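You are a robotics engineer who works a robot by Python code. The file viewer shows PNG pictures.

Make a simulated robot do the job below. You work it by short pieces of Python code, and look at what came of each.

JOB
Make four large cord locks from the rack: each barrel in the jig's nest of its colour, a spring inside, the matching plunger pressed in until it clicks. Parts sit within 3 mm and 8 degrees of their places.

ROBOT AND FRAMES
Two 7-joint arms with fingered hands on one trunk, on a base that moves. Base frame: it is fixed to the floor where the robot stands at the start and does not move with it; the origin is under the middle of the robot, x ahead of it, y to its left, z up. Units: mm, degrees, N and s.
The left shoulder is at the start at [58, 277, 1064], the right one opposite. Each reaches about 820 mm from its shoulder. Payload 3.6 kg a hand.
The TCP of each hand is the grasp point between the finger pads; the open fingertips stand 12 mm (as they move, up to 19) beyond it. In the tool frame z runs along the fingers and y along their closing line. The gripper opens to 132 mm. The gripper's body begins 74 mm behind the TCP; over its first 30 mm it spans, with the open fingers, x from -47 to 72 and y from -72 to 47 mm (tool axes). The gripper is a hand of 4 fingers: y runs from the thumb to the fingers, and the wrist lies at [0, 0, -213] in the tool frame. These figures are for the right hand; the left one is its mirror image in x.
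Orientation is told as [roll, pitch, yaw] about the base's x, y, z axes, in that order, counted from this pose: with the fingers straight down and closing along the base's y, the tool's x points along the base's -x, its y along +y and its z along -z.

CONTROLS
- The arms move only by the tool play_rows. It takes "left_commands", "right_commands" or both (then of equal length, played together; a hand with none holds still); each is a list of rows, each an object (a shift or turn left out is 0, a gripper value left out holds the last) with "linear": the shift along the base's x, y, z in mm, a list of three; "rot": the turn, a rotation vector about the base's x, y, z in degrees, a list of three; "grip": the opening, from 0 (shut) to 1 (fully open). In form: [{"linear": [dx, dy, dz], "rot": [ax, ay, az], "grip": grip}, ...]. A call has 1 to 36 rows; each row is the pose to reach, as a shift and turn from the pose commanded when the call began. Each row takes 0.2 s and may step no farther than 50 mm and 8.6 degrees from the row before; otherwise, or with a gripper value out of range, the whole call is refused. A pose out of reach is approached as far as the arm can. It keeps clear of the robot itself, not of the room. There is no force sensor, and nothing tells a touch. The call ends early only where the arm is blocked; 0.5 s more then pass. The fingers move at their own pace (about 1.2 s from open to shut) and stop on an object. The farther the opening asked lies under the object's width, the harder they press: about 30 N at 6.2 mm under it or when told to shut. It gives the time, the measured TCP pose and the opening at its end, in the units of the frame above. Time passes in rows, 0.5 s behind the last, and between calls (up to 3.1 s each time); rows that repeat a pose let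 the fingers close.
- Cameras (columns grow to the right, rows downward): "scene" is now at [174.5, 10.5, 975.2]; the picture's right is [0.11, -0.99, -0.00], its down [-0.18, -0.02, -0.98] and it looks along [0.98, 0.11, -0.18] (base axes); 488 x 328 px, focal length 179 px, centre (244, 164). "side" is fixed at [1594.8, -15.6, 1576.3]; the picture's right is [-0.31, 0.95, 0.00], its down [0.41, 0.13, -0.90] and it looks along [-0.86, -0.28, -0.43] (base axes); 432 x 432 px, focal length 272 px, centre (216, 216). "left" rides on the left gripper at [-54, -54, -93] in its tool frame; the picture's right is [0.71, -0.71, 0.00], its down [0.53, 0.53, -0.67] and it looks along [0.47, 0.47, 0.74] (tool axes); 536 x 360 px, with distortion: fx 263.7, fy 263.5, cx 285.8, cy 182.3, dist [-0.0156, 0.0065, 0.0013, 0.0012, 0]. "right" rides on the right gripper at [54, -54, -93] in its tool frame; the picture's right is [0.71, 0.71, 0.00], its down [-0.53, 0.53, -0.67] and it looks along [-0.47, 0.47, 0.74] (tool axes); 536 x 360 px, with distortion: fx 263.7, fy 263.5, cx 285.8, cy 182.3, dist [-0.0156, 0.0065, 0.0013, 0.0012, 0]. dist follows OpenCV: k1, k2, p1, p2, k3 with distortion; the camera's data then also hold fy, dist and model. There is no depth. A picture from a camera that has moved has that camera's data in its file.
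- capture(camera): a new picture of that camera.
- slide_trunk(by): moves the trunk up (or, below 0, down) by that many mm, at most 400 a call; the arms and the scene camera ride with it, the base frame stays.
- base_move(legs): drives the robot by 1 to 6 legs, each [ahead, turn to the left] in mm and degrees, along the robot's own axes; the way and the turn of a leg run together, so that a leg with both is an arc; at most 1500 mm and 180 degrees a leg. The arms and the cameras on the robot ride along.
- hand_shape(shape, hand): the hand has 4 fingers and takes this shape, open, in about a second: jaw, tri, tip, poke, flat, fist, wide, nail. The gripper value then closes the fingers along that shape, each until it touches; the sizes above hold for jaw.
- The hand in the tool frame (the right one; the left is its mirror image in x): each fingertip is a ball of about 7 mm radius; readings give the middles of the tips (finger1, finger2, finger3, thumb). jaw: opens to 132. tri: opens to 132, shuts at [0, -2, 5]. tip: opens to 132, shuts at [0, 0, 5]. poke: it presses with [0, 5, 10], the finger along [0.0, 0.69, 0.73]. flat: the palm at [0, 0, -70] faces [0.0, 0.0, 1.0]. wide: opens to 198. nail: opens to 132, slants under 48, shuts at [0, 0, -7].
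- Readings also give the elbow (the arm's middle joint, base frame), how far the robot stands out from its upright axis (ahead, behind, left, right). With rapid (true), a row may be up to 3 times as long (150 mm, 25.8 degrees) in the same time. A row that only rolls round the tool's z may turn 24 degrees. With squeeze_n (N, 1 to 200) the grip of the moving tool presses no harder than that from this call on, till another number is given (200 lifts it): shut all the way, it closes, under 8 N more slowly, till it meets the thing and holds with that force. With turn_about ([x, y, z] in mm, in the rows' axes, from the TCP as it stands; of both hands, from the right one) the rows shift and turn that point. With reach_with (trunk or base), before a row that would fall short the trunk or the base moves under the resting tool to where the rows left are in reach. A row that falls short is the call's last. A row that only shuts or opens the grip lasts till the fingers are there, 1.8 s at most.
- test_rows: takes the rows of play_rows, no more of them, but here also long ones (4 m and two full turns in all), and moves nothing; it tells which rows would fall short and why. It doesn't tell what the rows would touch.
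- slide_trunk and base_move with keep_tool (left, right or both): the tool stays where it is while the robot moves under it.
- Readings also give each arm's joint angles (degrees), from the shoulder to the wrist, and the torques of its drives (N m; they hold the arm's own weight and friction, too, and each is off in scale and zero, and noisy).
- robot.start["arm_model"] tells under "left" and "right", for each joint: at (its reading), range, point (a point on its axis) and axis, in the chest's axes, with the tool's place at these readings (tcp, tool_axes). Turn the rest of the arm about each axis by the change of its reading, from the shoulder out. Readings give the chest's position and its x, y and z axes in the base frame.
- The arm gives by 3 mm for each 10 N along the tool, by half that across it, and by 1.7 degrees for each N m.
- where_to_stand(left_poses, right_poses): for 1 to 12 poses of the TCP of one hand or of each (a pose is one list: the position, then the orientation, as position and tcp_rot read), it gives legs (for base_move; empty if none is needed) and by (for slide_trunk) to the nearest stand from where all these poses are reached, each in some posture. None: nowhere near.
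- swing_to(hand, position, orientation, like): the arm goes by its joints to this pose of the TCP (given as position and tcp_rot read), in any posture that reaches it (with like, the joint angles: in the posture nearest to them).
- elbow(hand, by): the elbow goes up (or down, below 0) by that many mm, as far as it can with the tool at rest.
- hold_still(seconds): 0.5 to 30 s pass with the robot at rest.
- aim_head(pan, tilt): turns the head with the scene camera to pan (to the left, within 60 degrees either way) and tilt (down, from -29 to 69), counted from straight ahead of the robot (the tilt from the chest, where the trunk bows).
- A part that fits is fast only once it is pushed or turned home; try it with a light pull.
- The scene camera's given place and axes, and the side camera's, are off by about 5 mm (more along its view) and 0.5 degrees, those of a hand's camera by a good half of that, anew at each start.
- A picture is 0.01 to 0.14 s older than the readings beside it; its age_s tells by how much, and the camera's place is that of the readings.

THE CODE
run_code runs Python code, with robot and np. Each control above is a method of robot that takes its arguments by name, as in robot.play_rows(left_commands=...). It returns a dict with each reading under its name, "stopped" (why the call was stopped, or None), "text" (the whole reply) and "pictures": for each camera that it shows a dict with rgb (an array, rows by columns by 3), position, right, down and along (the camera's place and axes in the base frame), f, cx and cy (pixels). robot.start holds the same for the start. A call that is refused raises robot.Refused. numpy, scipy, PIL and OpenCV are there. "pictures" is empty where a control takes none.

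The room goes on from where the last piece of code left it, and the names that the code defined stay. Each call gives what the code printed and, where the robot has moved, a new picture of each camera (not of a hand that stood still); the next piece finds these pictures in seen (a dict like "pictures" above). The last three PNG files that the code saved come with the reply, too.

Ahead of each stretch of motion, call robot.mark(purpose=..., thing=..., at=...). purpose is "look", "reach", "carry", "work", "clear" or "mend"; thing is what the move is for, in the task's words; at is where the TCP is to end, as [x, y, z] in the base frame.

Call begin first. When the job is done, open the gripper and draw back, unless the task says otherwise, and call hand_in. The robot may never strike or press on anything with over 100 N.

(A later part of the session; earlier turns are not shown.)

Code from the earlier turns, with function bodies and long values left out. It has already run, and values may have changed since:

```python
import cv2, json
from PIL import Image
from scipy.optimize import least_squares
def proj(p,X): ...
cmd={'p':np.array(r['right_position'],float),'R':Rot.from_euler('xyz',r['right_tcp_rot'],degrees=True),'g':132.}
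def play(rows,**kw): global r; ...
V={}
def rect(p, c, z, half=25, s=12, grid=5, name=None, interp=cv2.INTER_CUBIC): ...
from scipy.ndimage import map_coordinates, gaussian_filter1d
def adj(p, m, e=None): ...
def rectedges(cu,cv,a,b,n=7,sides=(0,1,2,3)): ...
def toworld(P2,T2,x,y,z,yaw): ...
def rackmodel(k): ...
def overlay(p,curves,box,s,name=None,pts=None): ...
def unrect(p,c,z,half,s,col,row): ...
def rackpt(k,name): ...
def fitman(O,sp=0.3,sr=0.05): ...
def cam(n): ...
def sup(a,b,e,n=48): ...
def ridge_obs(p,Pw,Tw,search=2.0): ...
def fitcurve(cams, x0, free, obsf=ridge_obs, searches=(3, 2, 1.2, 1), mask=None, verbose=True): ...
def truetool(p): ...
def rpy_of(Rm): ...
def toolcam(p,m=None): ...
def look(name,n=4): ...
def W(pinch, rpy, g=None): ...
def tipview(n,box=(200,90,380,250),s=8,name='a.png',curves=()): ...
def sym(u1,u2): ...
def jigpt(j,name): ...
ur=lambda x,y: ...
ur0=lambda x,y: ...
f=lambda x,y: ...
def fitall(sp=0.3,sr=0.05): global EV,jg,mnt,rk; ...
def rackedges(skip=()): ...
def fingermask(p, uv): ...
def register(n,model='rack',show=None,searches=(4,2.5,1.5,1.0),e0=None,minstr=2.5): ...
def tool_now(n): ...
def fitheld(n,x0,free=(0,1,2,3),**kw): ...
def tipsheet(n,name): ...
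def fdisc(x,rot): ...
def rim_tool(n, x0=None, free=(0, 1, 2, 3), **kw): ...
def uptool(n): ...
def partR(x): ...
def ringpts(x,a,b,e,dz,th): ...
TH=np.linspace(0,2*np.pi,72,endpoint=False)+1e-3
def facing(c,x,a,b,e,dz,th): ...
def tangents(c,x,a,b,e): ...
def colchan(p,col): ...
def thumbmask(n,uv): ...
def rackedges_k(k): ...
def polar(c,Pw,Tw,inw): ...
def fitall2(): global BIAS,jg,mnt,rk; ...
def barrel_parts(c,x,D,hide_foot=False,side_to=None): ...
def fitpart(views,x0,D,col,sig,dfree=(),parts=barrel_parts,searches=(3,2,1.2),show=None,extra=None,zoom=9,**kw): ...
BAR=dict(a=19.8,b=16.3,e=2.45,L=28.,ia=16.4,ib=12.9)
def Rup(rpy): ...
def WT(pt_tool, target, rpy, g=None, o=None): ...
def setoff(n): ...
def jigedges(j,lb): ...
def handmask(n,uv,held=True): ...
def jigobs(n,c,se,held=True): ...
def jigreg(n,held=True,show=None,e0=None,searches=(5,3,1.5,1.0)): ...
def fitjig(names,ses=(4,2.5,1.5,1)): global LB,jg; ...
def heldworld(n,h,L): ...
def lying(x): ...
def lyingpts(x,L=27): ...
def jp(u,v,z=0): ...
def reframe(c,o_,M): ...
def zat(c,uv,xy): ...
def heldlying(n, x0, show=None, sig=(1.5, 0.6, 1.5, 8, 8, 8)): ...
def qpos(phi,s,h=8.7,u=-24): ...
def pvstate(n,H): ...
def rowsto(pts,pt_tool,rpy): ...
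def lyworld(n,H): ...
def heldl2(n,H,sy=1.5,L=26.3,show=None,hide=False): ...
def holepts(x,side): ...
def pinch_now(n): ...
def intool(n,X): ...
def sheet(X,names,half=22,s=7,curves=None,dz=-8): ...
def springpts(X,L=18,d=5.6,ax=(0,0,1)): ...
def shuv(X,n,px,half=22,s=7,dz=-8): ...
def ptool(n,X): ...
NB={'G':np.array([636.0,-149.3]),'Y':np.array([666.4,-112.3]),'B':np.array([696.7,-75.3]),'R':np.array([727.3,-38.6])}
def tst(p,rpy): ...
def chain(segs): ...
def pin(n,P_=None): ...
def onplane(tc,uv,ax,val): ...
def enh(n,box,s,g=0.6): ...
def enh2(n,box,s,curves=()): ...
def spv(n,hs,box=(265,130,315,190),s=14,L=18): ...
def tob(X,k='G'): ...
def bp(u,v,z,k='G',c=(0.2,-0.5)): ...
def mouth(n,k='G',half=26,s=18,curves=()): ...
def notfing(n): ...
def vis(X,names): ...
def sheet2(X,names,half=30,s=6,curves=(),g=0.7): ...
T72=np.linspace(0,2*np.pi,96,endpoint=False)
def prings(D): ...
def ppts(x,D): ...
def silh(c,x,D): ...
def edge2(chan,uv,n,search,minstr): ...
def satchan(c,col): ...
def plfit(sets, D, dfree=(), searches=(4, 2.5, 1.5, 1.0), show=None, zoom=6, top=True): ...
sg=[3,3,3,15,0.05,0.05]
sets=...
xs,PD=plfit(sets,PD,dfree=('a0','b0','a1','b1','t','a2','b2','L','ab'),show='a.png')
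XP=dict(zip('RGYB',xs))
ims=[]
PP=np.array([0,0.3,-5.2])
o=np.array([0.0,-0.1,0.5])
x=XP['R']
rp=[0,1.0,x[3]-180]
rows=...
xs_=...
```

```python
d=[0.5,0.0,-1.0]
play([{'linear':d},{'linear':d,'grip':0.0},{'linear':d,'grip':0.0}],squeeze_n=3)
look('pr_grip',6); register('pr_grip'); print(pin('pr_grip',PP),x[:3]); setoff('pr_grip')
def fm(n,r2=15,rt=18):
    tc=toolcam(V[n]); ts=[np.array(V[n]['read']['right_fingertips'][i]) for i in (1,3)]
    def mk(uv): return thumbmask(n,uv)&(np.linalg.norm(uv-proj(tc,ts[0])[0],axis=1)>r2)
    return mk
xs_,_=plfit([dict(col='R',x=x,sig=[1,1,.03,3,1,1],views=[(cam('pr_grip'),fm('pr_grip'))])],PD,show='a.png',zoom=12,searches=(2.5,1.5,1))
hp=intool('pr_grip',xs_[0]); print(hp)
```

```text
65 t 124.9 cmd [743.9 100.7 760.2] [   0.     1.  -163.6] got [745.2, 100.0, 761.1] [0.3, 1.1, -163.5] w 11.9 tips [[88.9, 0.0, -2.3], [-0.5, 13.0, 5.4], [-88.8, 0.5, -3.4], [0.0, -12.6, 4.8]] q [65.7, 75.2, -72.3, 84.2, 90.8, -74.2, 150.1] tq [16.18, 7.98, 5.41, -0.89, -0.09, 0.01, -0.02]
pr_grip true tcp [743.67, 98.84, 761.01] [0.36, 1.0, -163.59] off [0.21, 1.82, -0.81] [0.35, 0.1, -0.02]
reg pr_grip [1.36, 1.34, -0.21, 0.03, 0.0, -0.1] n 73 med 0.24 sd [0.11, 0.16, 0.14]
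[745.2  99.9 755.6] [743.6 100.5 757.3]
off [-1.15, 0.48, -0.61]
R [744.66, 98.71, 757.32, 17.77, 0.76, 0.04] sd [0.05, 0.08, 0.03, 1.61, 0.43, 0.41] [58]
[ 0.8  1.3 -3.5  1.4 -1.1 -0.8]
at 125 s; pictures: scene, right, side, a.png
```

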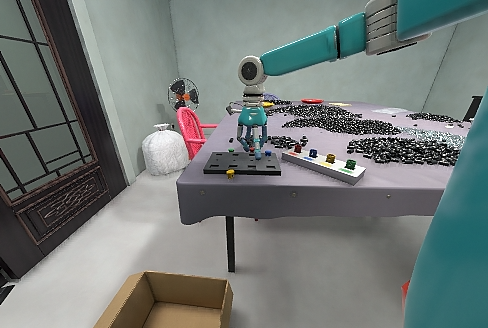

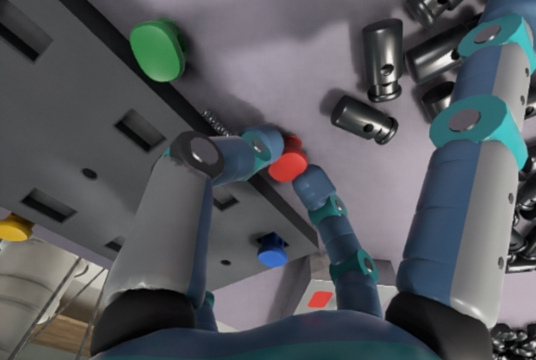

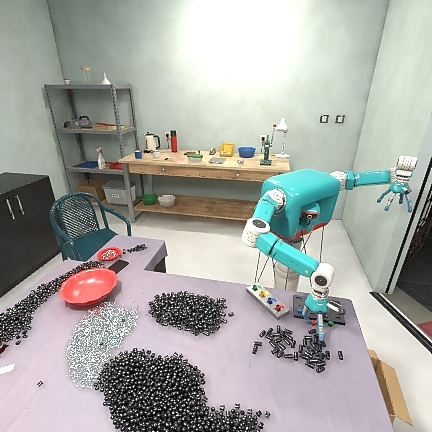

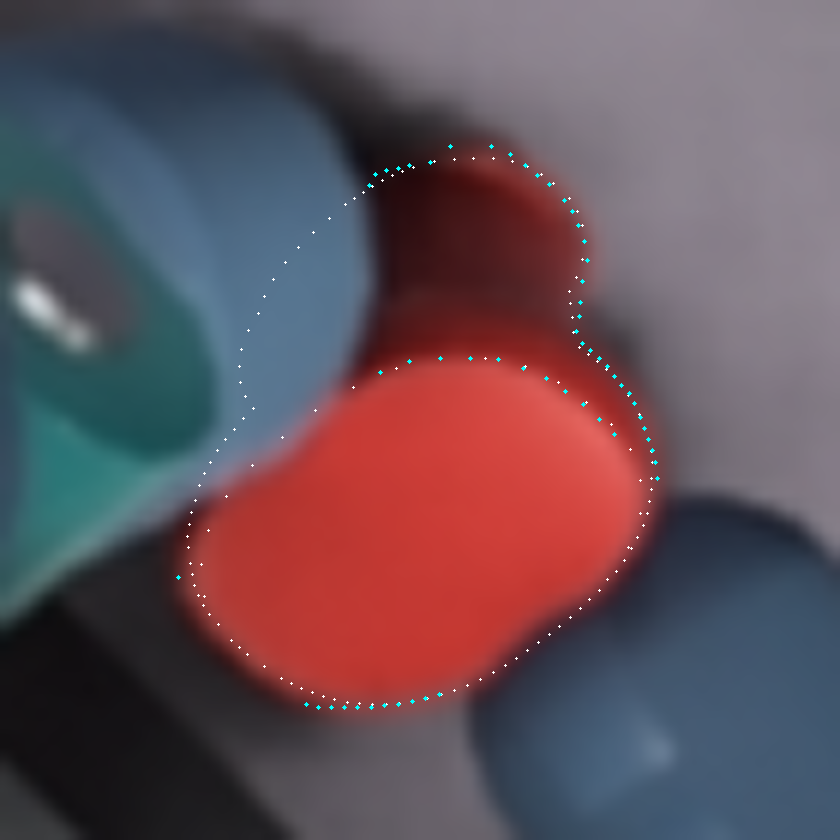

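```python
XB={}
def edgeok(uv): return (uv[:,0]<470)|(uv[:,1]<8)
XB['R'],_=fitpart([(cam('s2_hov'),None),(cam('s2_rel'),None),(cam('s1_rel'),notfing('s1_rel')),(cam('r_rel'),notfing('r_rel'))],np.r_[NB['R'],778,50.5,0,0],BAR,'R',[1,1,1,3,.3,.3],hide_foot=True,side_to=10,show='a.png',zoom=4)
XB['B'],_=fitpart([(cam('m0'),edgeok),(cam('m2'),edgeok),(cam('s2_rel'),notfing('s2_rel')),(cam('r_rel'),None)],np.r_[NB['B'],778,50.5,0,0],BAR,'B',[1,1,1,3,.3,.3],hide_foot=True,side_to=10,show='b.png',zoom=4)
XB['Y'],_=fitpart([(cam('m0'),None),(cam('s4_rel'),None),(cam('s2_rel'),notfing('s2_rel')),(cam('y2_rel'),notfing('y2_rel'))],np.r_[NB['Y'],778,50.5,0,0],BAR,'Y',[1,1,1,3,.3,.3],hide_foot=True,side_to=10,show='c.png',zoom=4)
Image.fromarray(np.vstack([np.array(Image.open(f)) for f in ('a.png','b.png','c.png')])).save('d.png')
import os
for f in ('a.png','b.png','c.png'): os.remove(f)
```

```text
pose [726.88, -37.38, 778.78, 54.8, -0.19, 0.05] {} n [71, 75, 64, 49] cost 79.8 sd [0.04, 0.05, 0.08, 0.86, 0.25, 0.26]
pose [696.39, -74.78, 778.93, 47.07, 0.2, -0.23] {} n [22, 28, 44, 66] cost 57.5 sd [0.04, 0.05, 0.07, 1.04, 0.26, 0.26]
pose [666.3, -112.19, 778.58, 51.08, -0.15, 0.04] {} n [75, 73, 67, 59] cost 95.2 sd [0.04, 0.04, 0.08, 0.88, 0.25, 0.26]
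at 125 s; pictures: d.png
```

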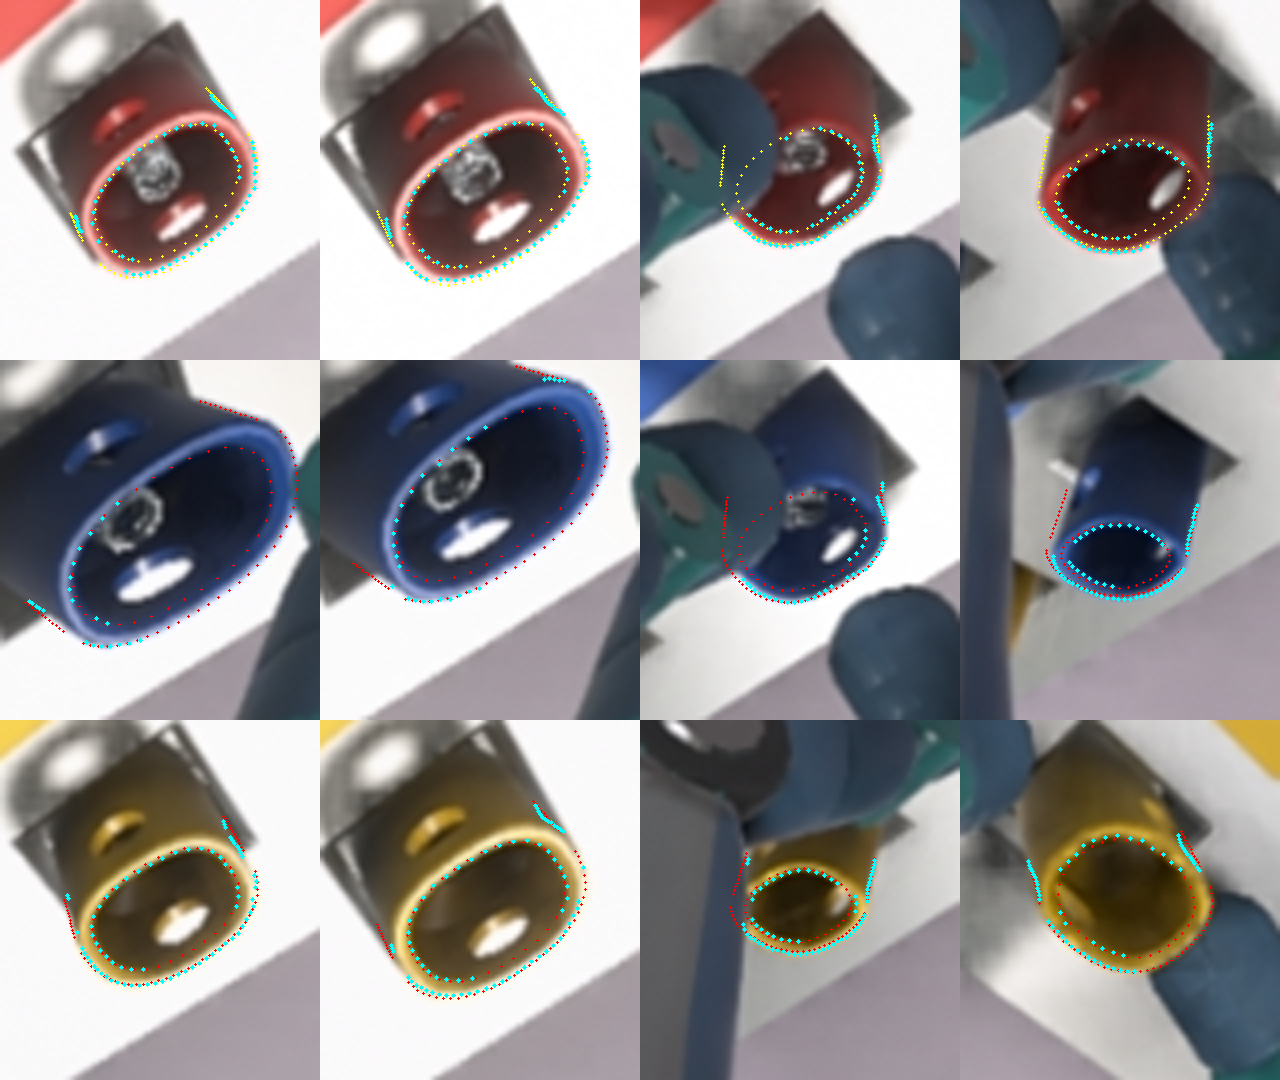

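```python
XB['R']=np.array([726.9,-37.65,778.4,54.3,0,0]); XB['B']=np.array([696.4,-75.1,778.4,47.8,0,0]); XB['Y']=np.array([666.3,-112.25,778.4,51,0,0]); XB['G']=np.array([636.2,-149.5,778.3,49.5,0,0])
LP=17.2
hp=np.array([0.4,0.9,-2.9,1.4,0,-0.9]); FT=hp[:3]+partR(hp)@[0,0,-LP]
robot.mark(purpose='carry',thing='red plunger',at=[727,-38,792])
oj=np.array([1.2,-0.1,1.3]); rp=[0,0.9,XB['R'][3]-180-hp[3]]; b=XB['R']
rows=chain([([(cmd['p']+[0,0,14],[0,1,-163.6],None),WT(FT,[742,80,773],[0,1,-158],o=oj),WT(FT,[729,-18,789],[0,1,-131],o=oj),WT(FT,[*b[:2],787],rp,o=oj)],22,5),
            ([WT(FT,[*b[:2],782],rp,o=oj)],5,6)])
print(len(rows)); play(rows)
look('pr_hov',8); jigreg('pr_hov',held=True); setoff('pr_hov')
def inhand(n,h,col,sig=(0.7,0.5,0.5,2,1.5,3),show='a.png'):
    xs_,_=plfit([dict(col=col,x=h,sig=list(sig),views=[(uptool(n),fm(n))])],PD,show=show,zoom=12,searches=(2,1.2,1)); return xs_[0]
h2=inhand('pr_hov',hp,'R'); heldworld('pr_hov',h2,LP); heldworld('pr_hov',hp,LP)
t,Rm=tool_now('pr_hov')
tipview('pr_hov',name='b.png',curves=[(ringpts(b,BAR['a'],BAR['b'],BAR['e'],0,TH)[0],(0,255,0))])
```

```text
14
66 t 127.9 cmd [727.6 -36.9 803.4] [   0.     0.9 -127.1] got [728.3, -38.5, 803.8] [-0.2, 0.7, -127.3] w 11.9 tips [[86.6, 0.1, -2.1], [-0.5, 13.0, 5.4], [-86.8, -0.1, -2.4], [0.0, -12.6, 4.8]] q [56.0, 101.8, -69.1, 105.4, 98.8, -67.7, 107.8] tq [8.99, 9.43, 4.89, -2.0, -0.08, 0.1, -0.07]
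pr_hov true tcp [727.16, -38.77, 803.5] [0.02, 0.87, -127.34] off [0.43, 1.85, -0.1] [0.03, -0.0, 0.24]
jigreg pr_hov [-0.58, 1.48, -0.65, -0.07, 0.02, 0.1] n 128 med 0.2 sd [0.15, 0.14, 0.2]
off [1.01, 0.37, 0.55]
R [0.78, 1.31, -3.37, 2.0, -1.12, -0.09] sd [0.13, 0.17, 0.26, 1.23, 0.48, 0.34] [71]
tcp [726.58, -37.3, 802.85] foot [727.07, -38.29, 782.28] top [727.19, -38.68, 799.48] yaw -125.3
tcp [726.58, -37.3, 802.85] foot [727.08, -38.14, 782.75] top [727.08, -38.13, 799.95] yaw -125.9
at 128 s; pictures: scene, right, side, a.png, b.png
```

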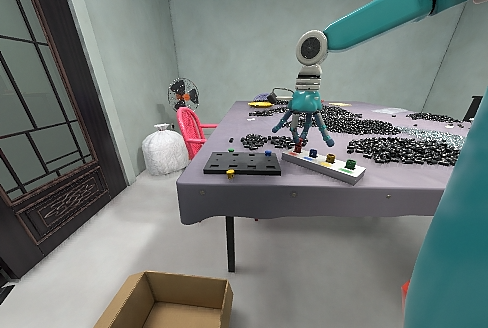

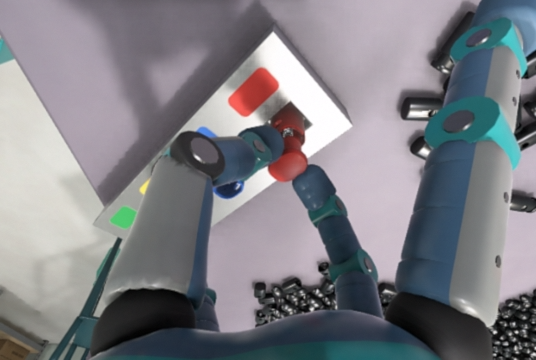

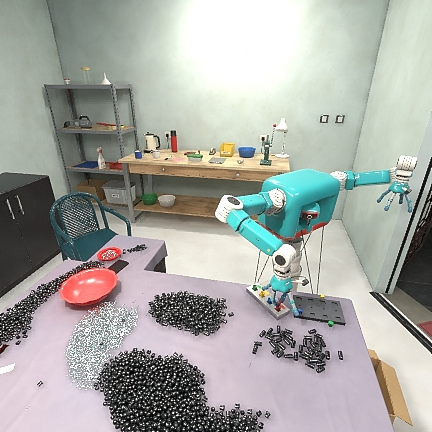

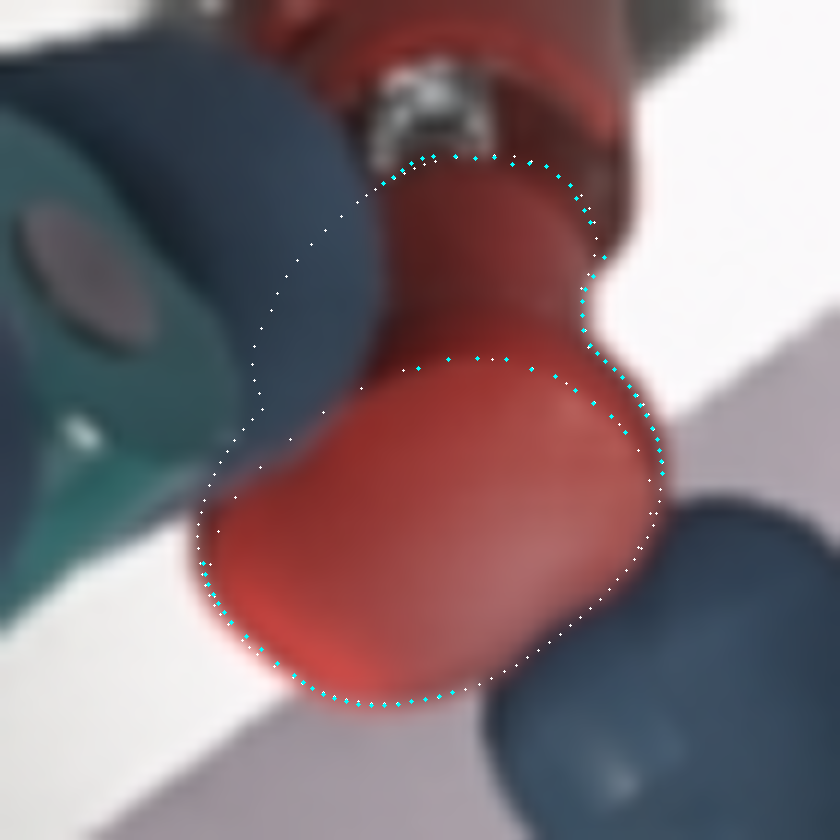

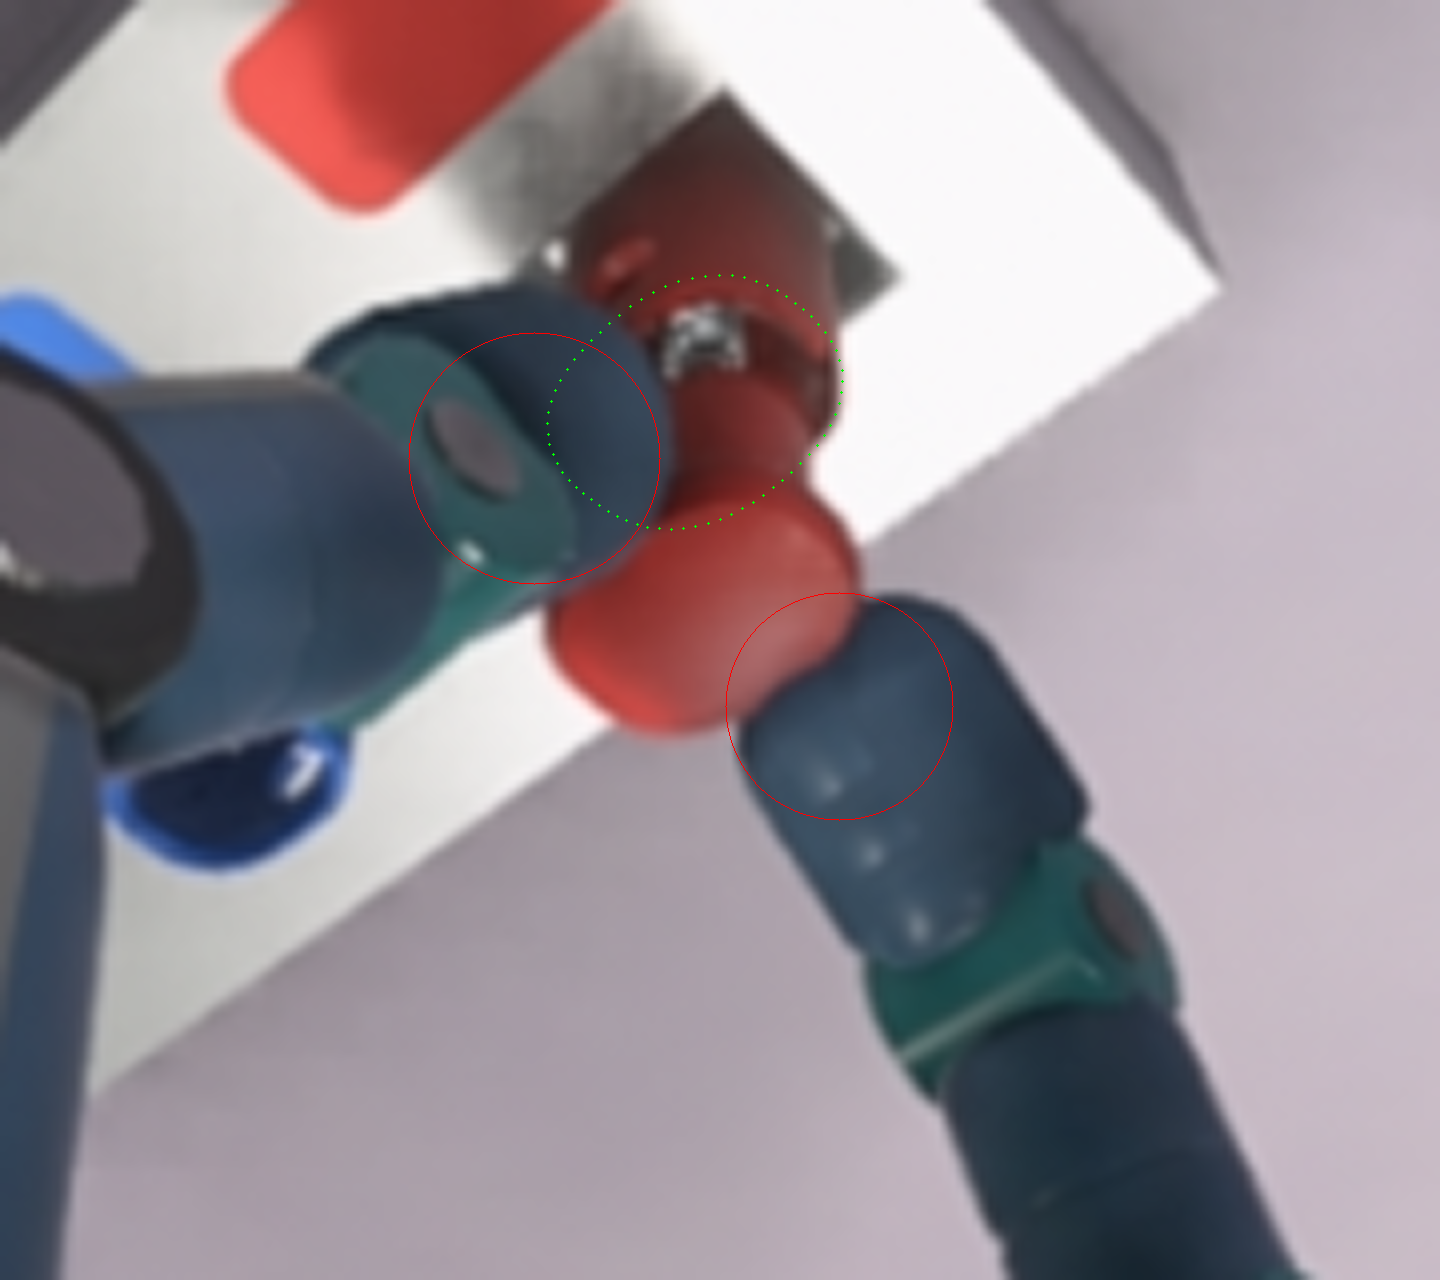

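```python
hp=(hp+h2)/2; FT=hp[:3]+partR(hp)@[0,0,-LP]
oj=np.array([1.3,0.0,1.2])
play([{'linear':(WT(FT,[*b[:2],z],rp,o=oj)[0]-cmd['p']).tolist()} for z in (780.3,778.8,777.6,776.5)])
look('pr_in1',8); jigreg('pr_in1',held=True); setoff('pr_in1')
h2=inhand('pr_in1',hp,'R'); heldworld('pr_in1',h2,LP); heldworld('pr_in1',hp,LP)
tipview('pr_in1',name='b.png',curves=[(ringpts(b,BAR['a'],BAR['b'],BAR['e'],0,TH)[0],(0,255,0))])
```

```text
67 t 129.2 cmd [727.7 -36.8 798. ] [   0.     0.9 -127.1] got [727.5, -38.1, 799.2] [-0.2, 0.7, -127.4] w 11.9 tips [[86.6, 0.1, -2.1], [-0.5, 13.0, 5.4], [-86.8, -0.1, -2.4], [0.0, -12.6, 4.8]] q [55.6, 101.4, -69.3, 105.4, 98.3, -67.1, 108.0] tq [9.88, 9.99, 5.56, -1.48, -0.2, 0.0, 0.02]
pr_in1 true tcp [726.92, -38.94, 798.01] [-0.08, 0.88, -127.21] off [0.78, 2.19, 0.03] [-0.03, -0.07, 0.11]
jigreg pr_in1 [-0.37, 1.41, -0.51, -0.05, 0.01, -0.01] n 129 med 0.2 sd [0.15, 0.13, 0.2]
off [1.15, 0.79, 0.55]
R [1.13, 1.73, -4.05, 1.58, -0.93, -0.88] sd [0.13, 0.16, 0.25, 1.21, 0.44, 0.37] [71]
tcp [726.55, -37.54, 797.49] foot [727.04, -39.24, 776.23] top [727.28, -39.43, 793.42] yaw -125.6
tcp [726.55, -37.54, 797.49] foot [727.02, -38.43, 777.15] top [727.11, -38.64, 794.35] yaw -125.5
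at 129 s; pictures: scene, right, side, a.png, b.png
```

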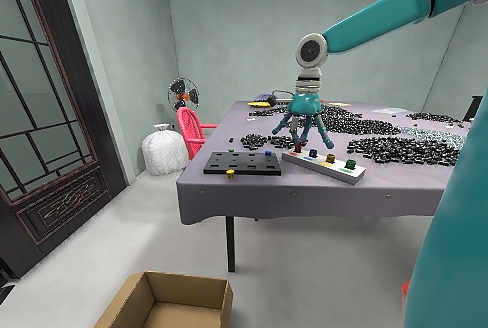

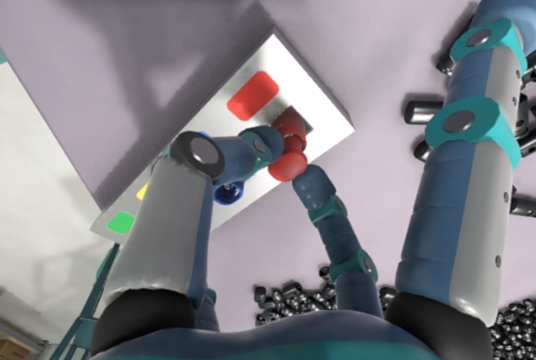

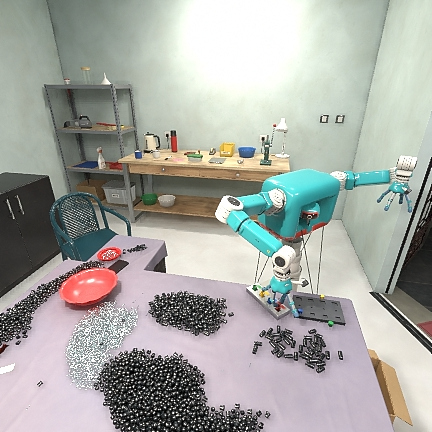

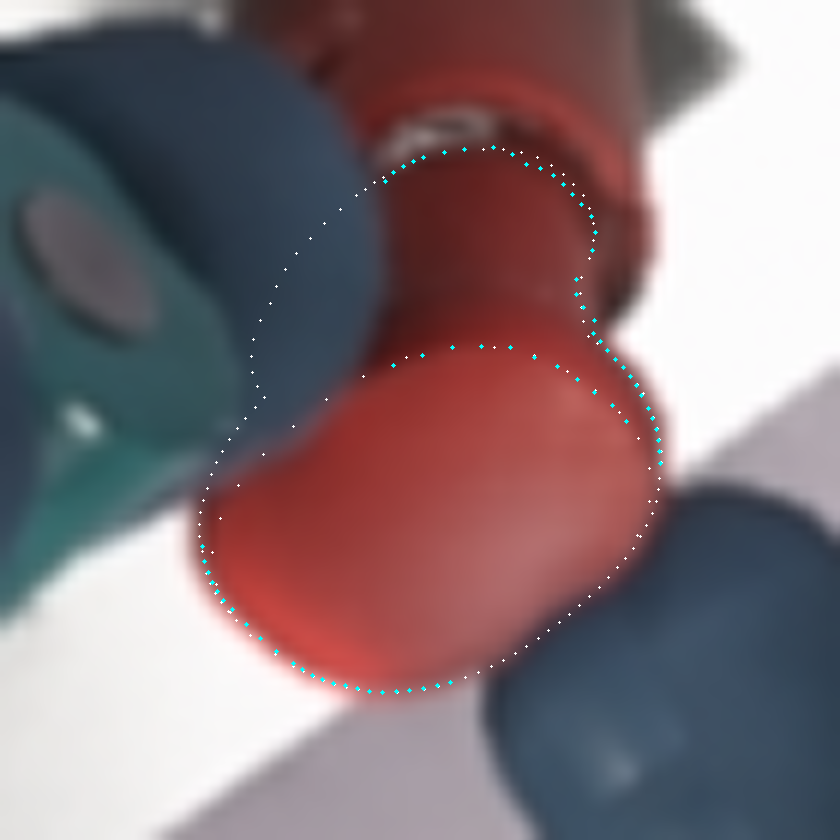

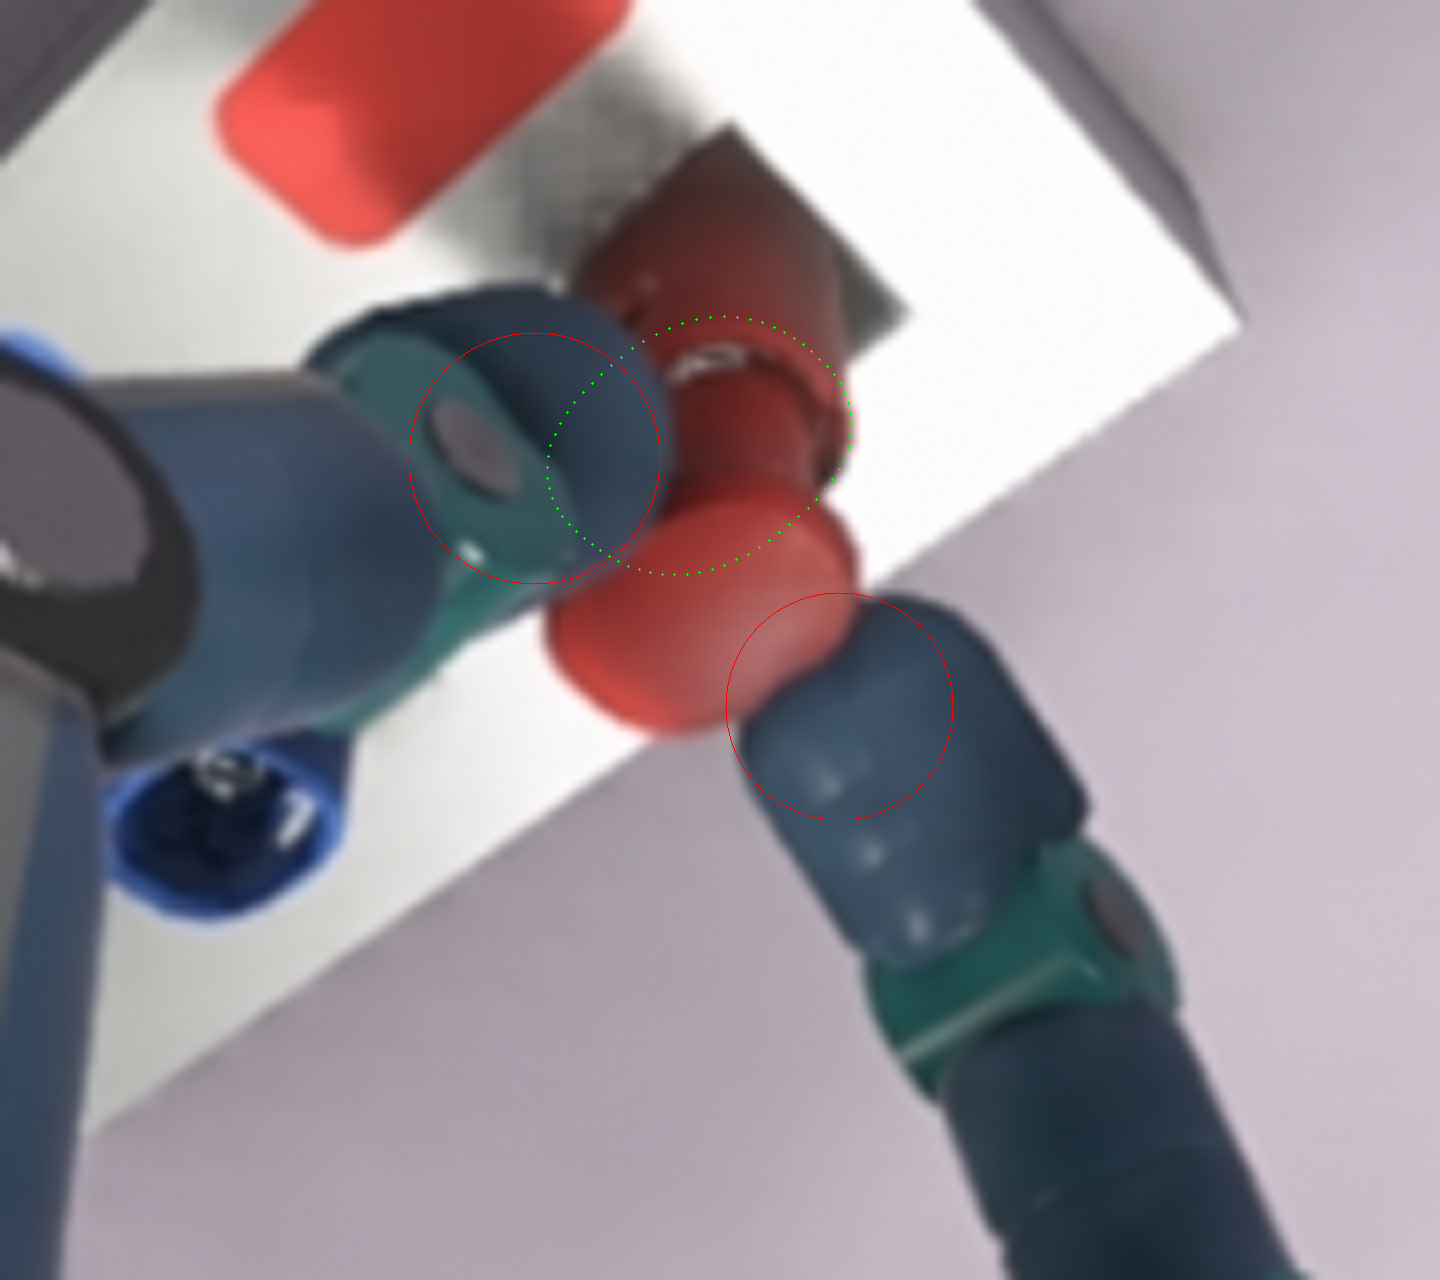

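```python
play([{'linear':d} for d in ([-0.05,0.5,-0.2],[-0.05,0.6,-1.2],[0,0.6,-2.4],[0,0.55,-3.8])])
look('pr_in2',8); jigreg('pr_in2',held=True); setoff('pr_in2')
heldworld('pr_in2',hp,LP)
def pv(n,h,box=(255,115,325,195),s=10):
    c=uptool(n); P_=np.vstack(ppts(h,PD)); i2,uv,_=silh(c,h,PD); return overlay(c,[(P_[np.r_[i2[::2],np.arange(0,96,4)]],(255,255,255))],box,s)
Image.fromarray(np.hstack([pv('pr_in1',hp),pv('pr_in2',hp)])).save('a.png')
```

```text
68 t 130.2 cmd [727.7 -36.2 794.2] [   0.     0.9 -127.1] got [728.2, -36.5, 795.3] [-0.2, 0.7, -127.4] w 11.9 tips [[86.6, 0.1, -2.1], [-0.5, 13.0, 5.4], [-86.8, -0.1, -2.4], [0.0, -12.6, 4.8]] q [55.3, 100.9, -69.5, 105.1, 98.0, -66.7, 108.2] tq [9.57, 9.03, 5.03, -1.07, -0.09, 0.01, 0.02]
pr_in2 true tcp [728.7, -36.92, 794.92] [-0.06, 0.77, -127.31] off [-0.99, 0.72, -0.68] [0.06, -0.13, 0.21]
jigreg pr_in2 [-2.07, 0.38, -1.39, -0.04, -0.03, 0.04] n 126 med 0.19 sd [0.14, 0.12, 0.2]
off [1.08, 0.34, 0.71]
tcp [726.62, -36.54, 793.53] foot [727.07, -37.46, 773.19] top [727.17, -37.64, 790.39] yaw -125.6
at 130 s; pictures: scene, right, side, a.png
```

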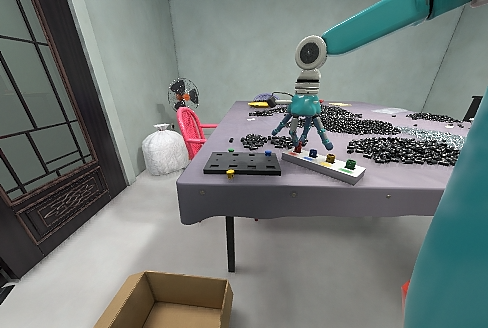

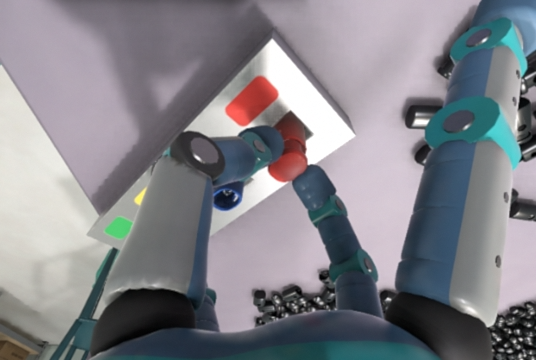

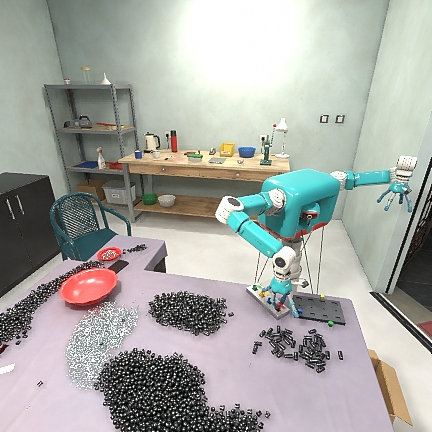

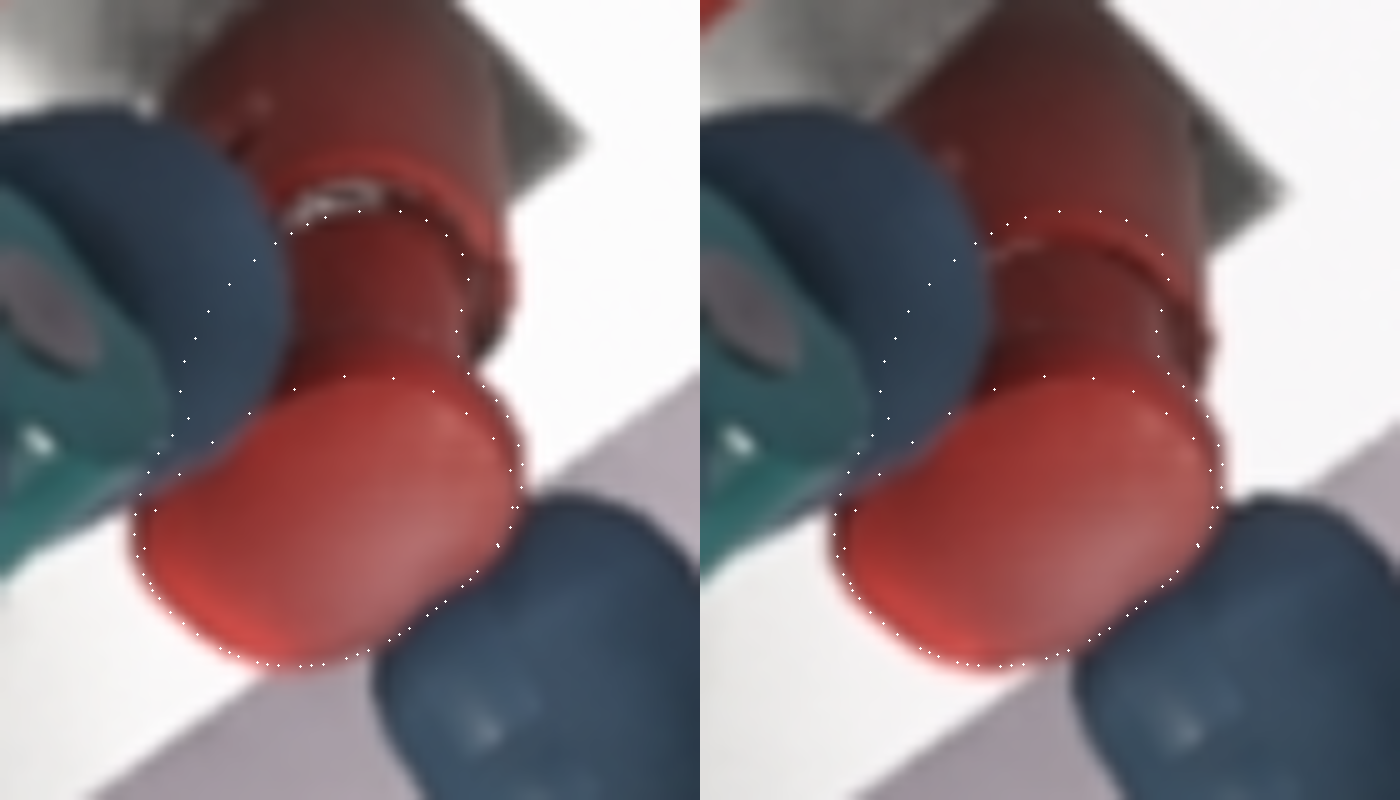

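```python
play([{'linear':[0,0,-1.5]},{'linear':[0,0,-2.6]},{'linear':[0,0,-2.6],'grip':19/132}])
look('pr_rel',8); jigreg('pr_rel',held=True); setoff('pr_rel')
def plworld(n,k,z0,show='a.png',sxy=0.25):
    b=XB[k]; xs_,_=plfit([dict(col=k,x=[b[0],b[1],z0,b[3],0,0],sig=[sxy,sxy,4,3,1,1],zmin=z0-3,views=[(cam(n),fm(n))])],PD,show=show,zoom=12,searches=(4,2.5,1.5,1)); return xs_[0]
xr=plworld('pr_rel','R',788.3)
```

```text
69 t 131.9 cmd [727.7 -36.2 791.6] [   0.     0.9 -127.1] got [726.2, -36.7, 792.4] [-0.2, 0.7, -127.4] w 17.4 tips [[92.1, 0.3, -6.0], [0.2, 16.0, 5.3], [-93.0, -0.6, -6.1], [-0.2, -15.6, 5.0]] q [55.0, 100.8, -69.6, 105.1, 97.7, -66.3, 108.3] tq [10.26, 9.6, 5.22, -1.6, -0.08, -0.02, 0.0]
pr_rel true tcp [726.65, -36.55, 792.3] [0.01, 0.87, -127.26] off [1.05, 0.35, -0.65] [0.03, -0.01, 0.16]
jigreg pr_rel [-0.4, -0.02, -1.41, -0.04, 0.02, 0.06] n 102 med 0.11 sd [0.14, 0.12, 0.2]
off [1.46, 0.37, 0.76]
R [726.7, -38.19, 790.92, 55.7, 1.53, -0.54] sd [0.05, 0.21, 0.27, 1.57, 0.54, 0.64] [71]
at 132 s; pictures: scene, right, side, a.png
```

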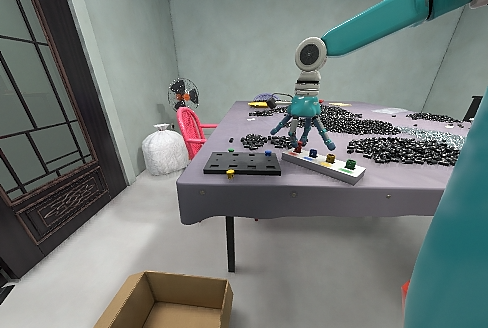

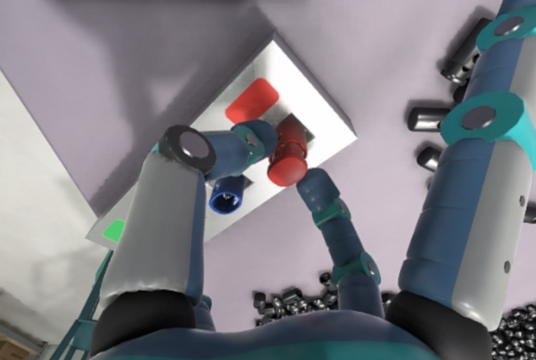

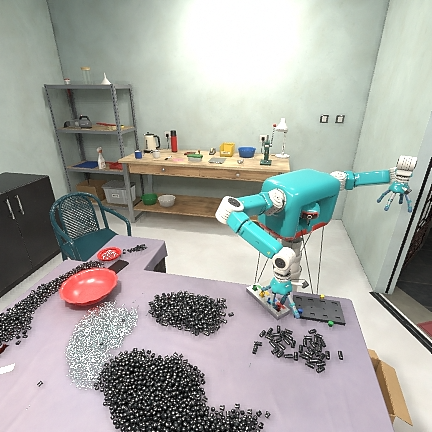

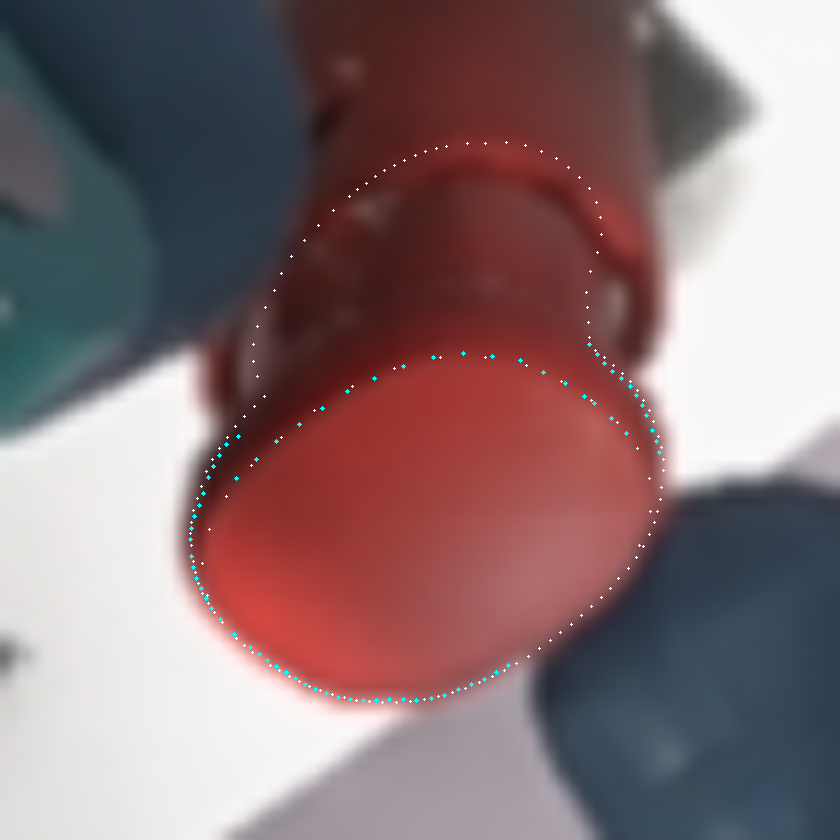

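```python
F2=np.array([-0.2,16.3,-12.3])
robot.mark(purpose='work',thing='red plunger',at=WT(F2,[*b[:2],782],rp,o=[0,0,0])[0].round(1).tolist())
oj=np.array([1.2,0.0,0.9]); c2=np.array([726.8,-37.8]); rq=[0,0,rp[2]]
p0=pin('pr_rel',F2); print(p0)
rows=chain([([WT(F2,[*p0[:2],789],rp,o=oj),WT(F2,[*(0.65*p0[:2]+0.35*c2),795],rq,o=oj),WT(F2,[*c2,794.5],rq,o=oj)],7,6)])
rows+=[{'linear':(WT(F2,[*c2,z],rq,o=oj)[0]-cmd['p']).tolist(),'rot':rows[-1]['rot']} for z in (791.5,788.5,785.5,783,781)]
print(len(rows)); play(rows)
look('pr_p1',8); jigreg('pr_p1',held=True); setoff('pr_p1'); print(pin('pr_p1',F2))
tipview('pr_p1',name='b.png',box=(230,110,380,240),curves=[(ringpts(b,BAR['a'],BAR['b'],BAR['e'],0,TH)[0],(0,255,0)),(ringpts(b,PD['a0'],PD['b0'],BAR['e'],3.5,TH)[0],(255,255,255))])
```

```text
[739.5 -46.1 778.6]
12
70 t 134.8 cmd [714.9 -28.1 794.2] [   0.     0.  -127.1] got [715.9, -28.5, 800.7] [0.3, 0.5, -127.3] w 19.6 tips [[95.9, 0.6, -8.7], [-0.1, 11.1, 2.1], [-96.5, -0.8, -10.3], [-0.2, -15.6, 5.0]] q [55.9, 100.2, -68.3, 107.2, 96.8, -68.6, 111.4] tq [5.65, 4.79, 2.13, -0.31, 0.18, 0.25, 0.02]
pr_p1 true tcp [716.12, -27.65, 798.91] [0.32, 0.41, -127.24] off [-1.24, -0.48, -4.71] [-0.14, 0.5, 0.14]
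jigreg pr_p1 [-1.47, 0.17, -0.06, -0.03, 0.01, 0.04] n 73 med 0.07 sd [0.18, 0.15, 0.25]
off [0.23, -0.65, -4.66]
[727.9 -37.2 786.6]
at 135 s; pictures: scene, right, side, b.png
```

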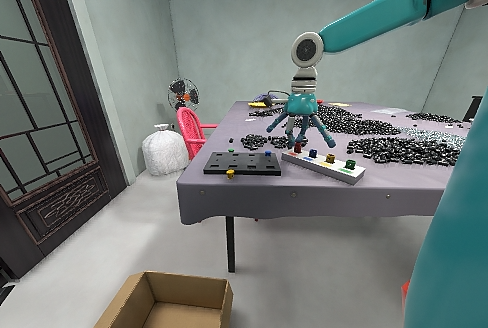

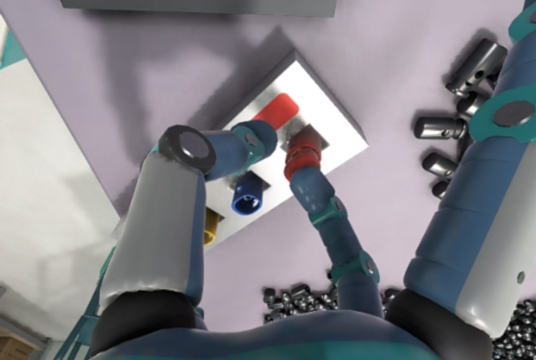

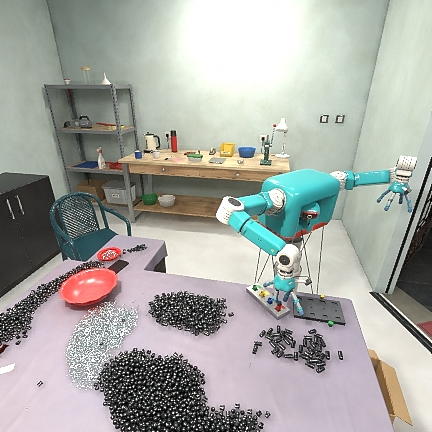

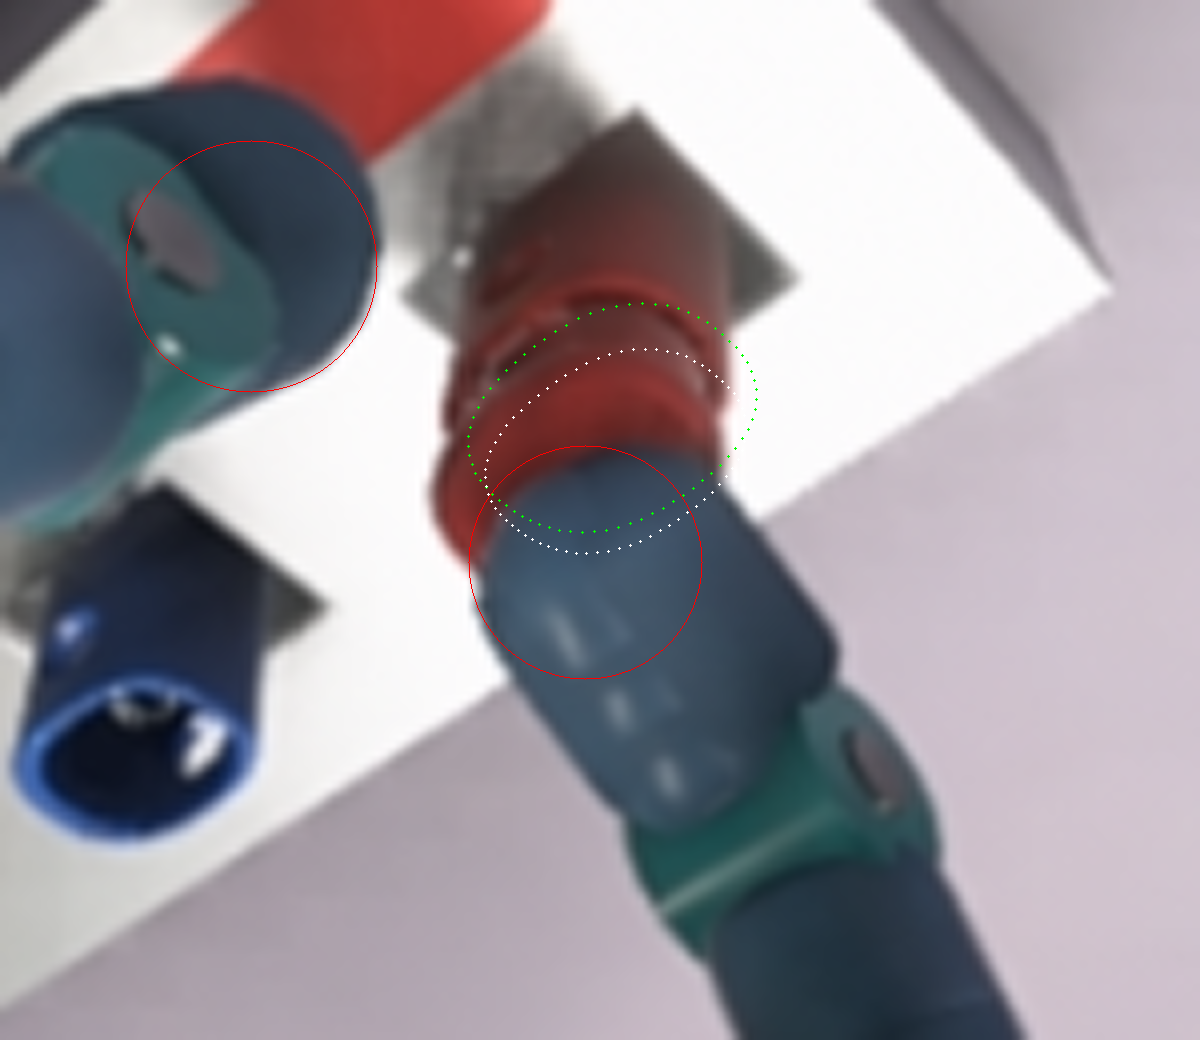

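```python
robot.mark(purpose='clear',thing='red plunger',at=[714,-28,807])
play([{'linear':[0,0,z]} for z in (3,6.5,10,13,14.5)])
look('pr_u1',8); jigreg('pr_u1',held=True); setoff('pr_u1'); print(pin('pr_u1',F2))
xr=plworld('pr_u1','R',790.3)
im=np.hstack([cv2.resize(((V['pr_at']['rgb'][5:150,325:470]/255.)**0.6*255).astype(np.uint8),None,fx=6,fy=6,interpolation=cv2.INTER_CUBIC),cv2.resize(((V['s1_hov']['rgb'][40:185,385:530]/255.)**0.6*255).astype(np.uint8),None,fx=6,fy=6,interpolation=cv2.INTER_CUBIC)]); Image.fromarray(im).save('b.png')
```

```text
71 t 136.3 cmd [714.9 -28.1 808.7] [   0.     0.  -127.1] got [715.3, -28.0, 809.3] [-0.1, 0.1, -127.2] w 18.5 tips [[95.9, 0.6, -8.7], [0.2, 20.3, 6.6], [-96.5, -0.8, -10.3], [-0.2, -15.6, 5.0]] q [56.4, 101.0, -67.6, 107.4, 98.2, -69.8, 110.8] tq [10.37, 9.57, 5.31, -1.89, -0.03, -0.01, -0.05]
pr_u1 true tcp [715.98, -28.49, 808.54] [-0.03, 0.03, -127.19] off [-1.1, 0.36, 0.16] [-0.04, -0.0, 0.09]
jigreg pr_u1 [-1.73, 0.03, -1.17, -0.0, 0.0, 0.02] n 76 med 0.07 sd [0.19, 0.16, 0.27]
off [0.63, 0.33, 1.33]
[727.4 -38.1 795.1]
R [727.11, -37.87, 789.42, 57.77, 0.88, 0.46] sd [0.09, 0.23, 0.31, 2.15, 0.73, 0.83] [36]
at 136 s; pictures: scene, right, side, a.png, b.png
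```

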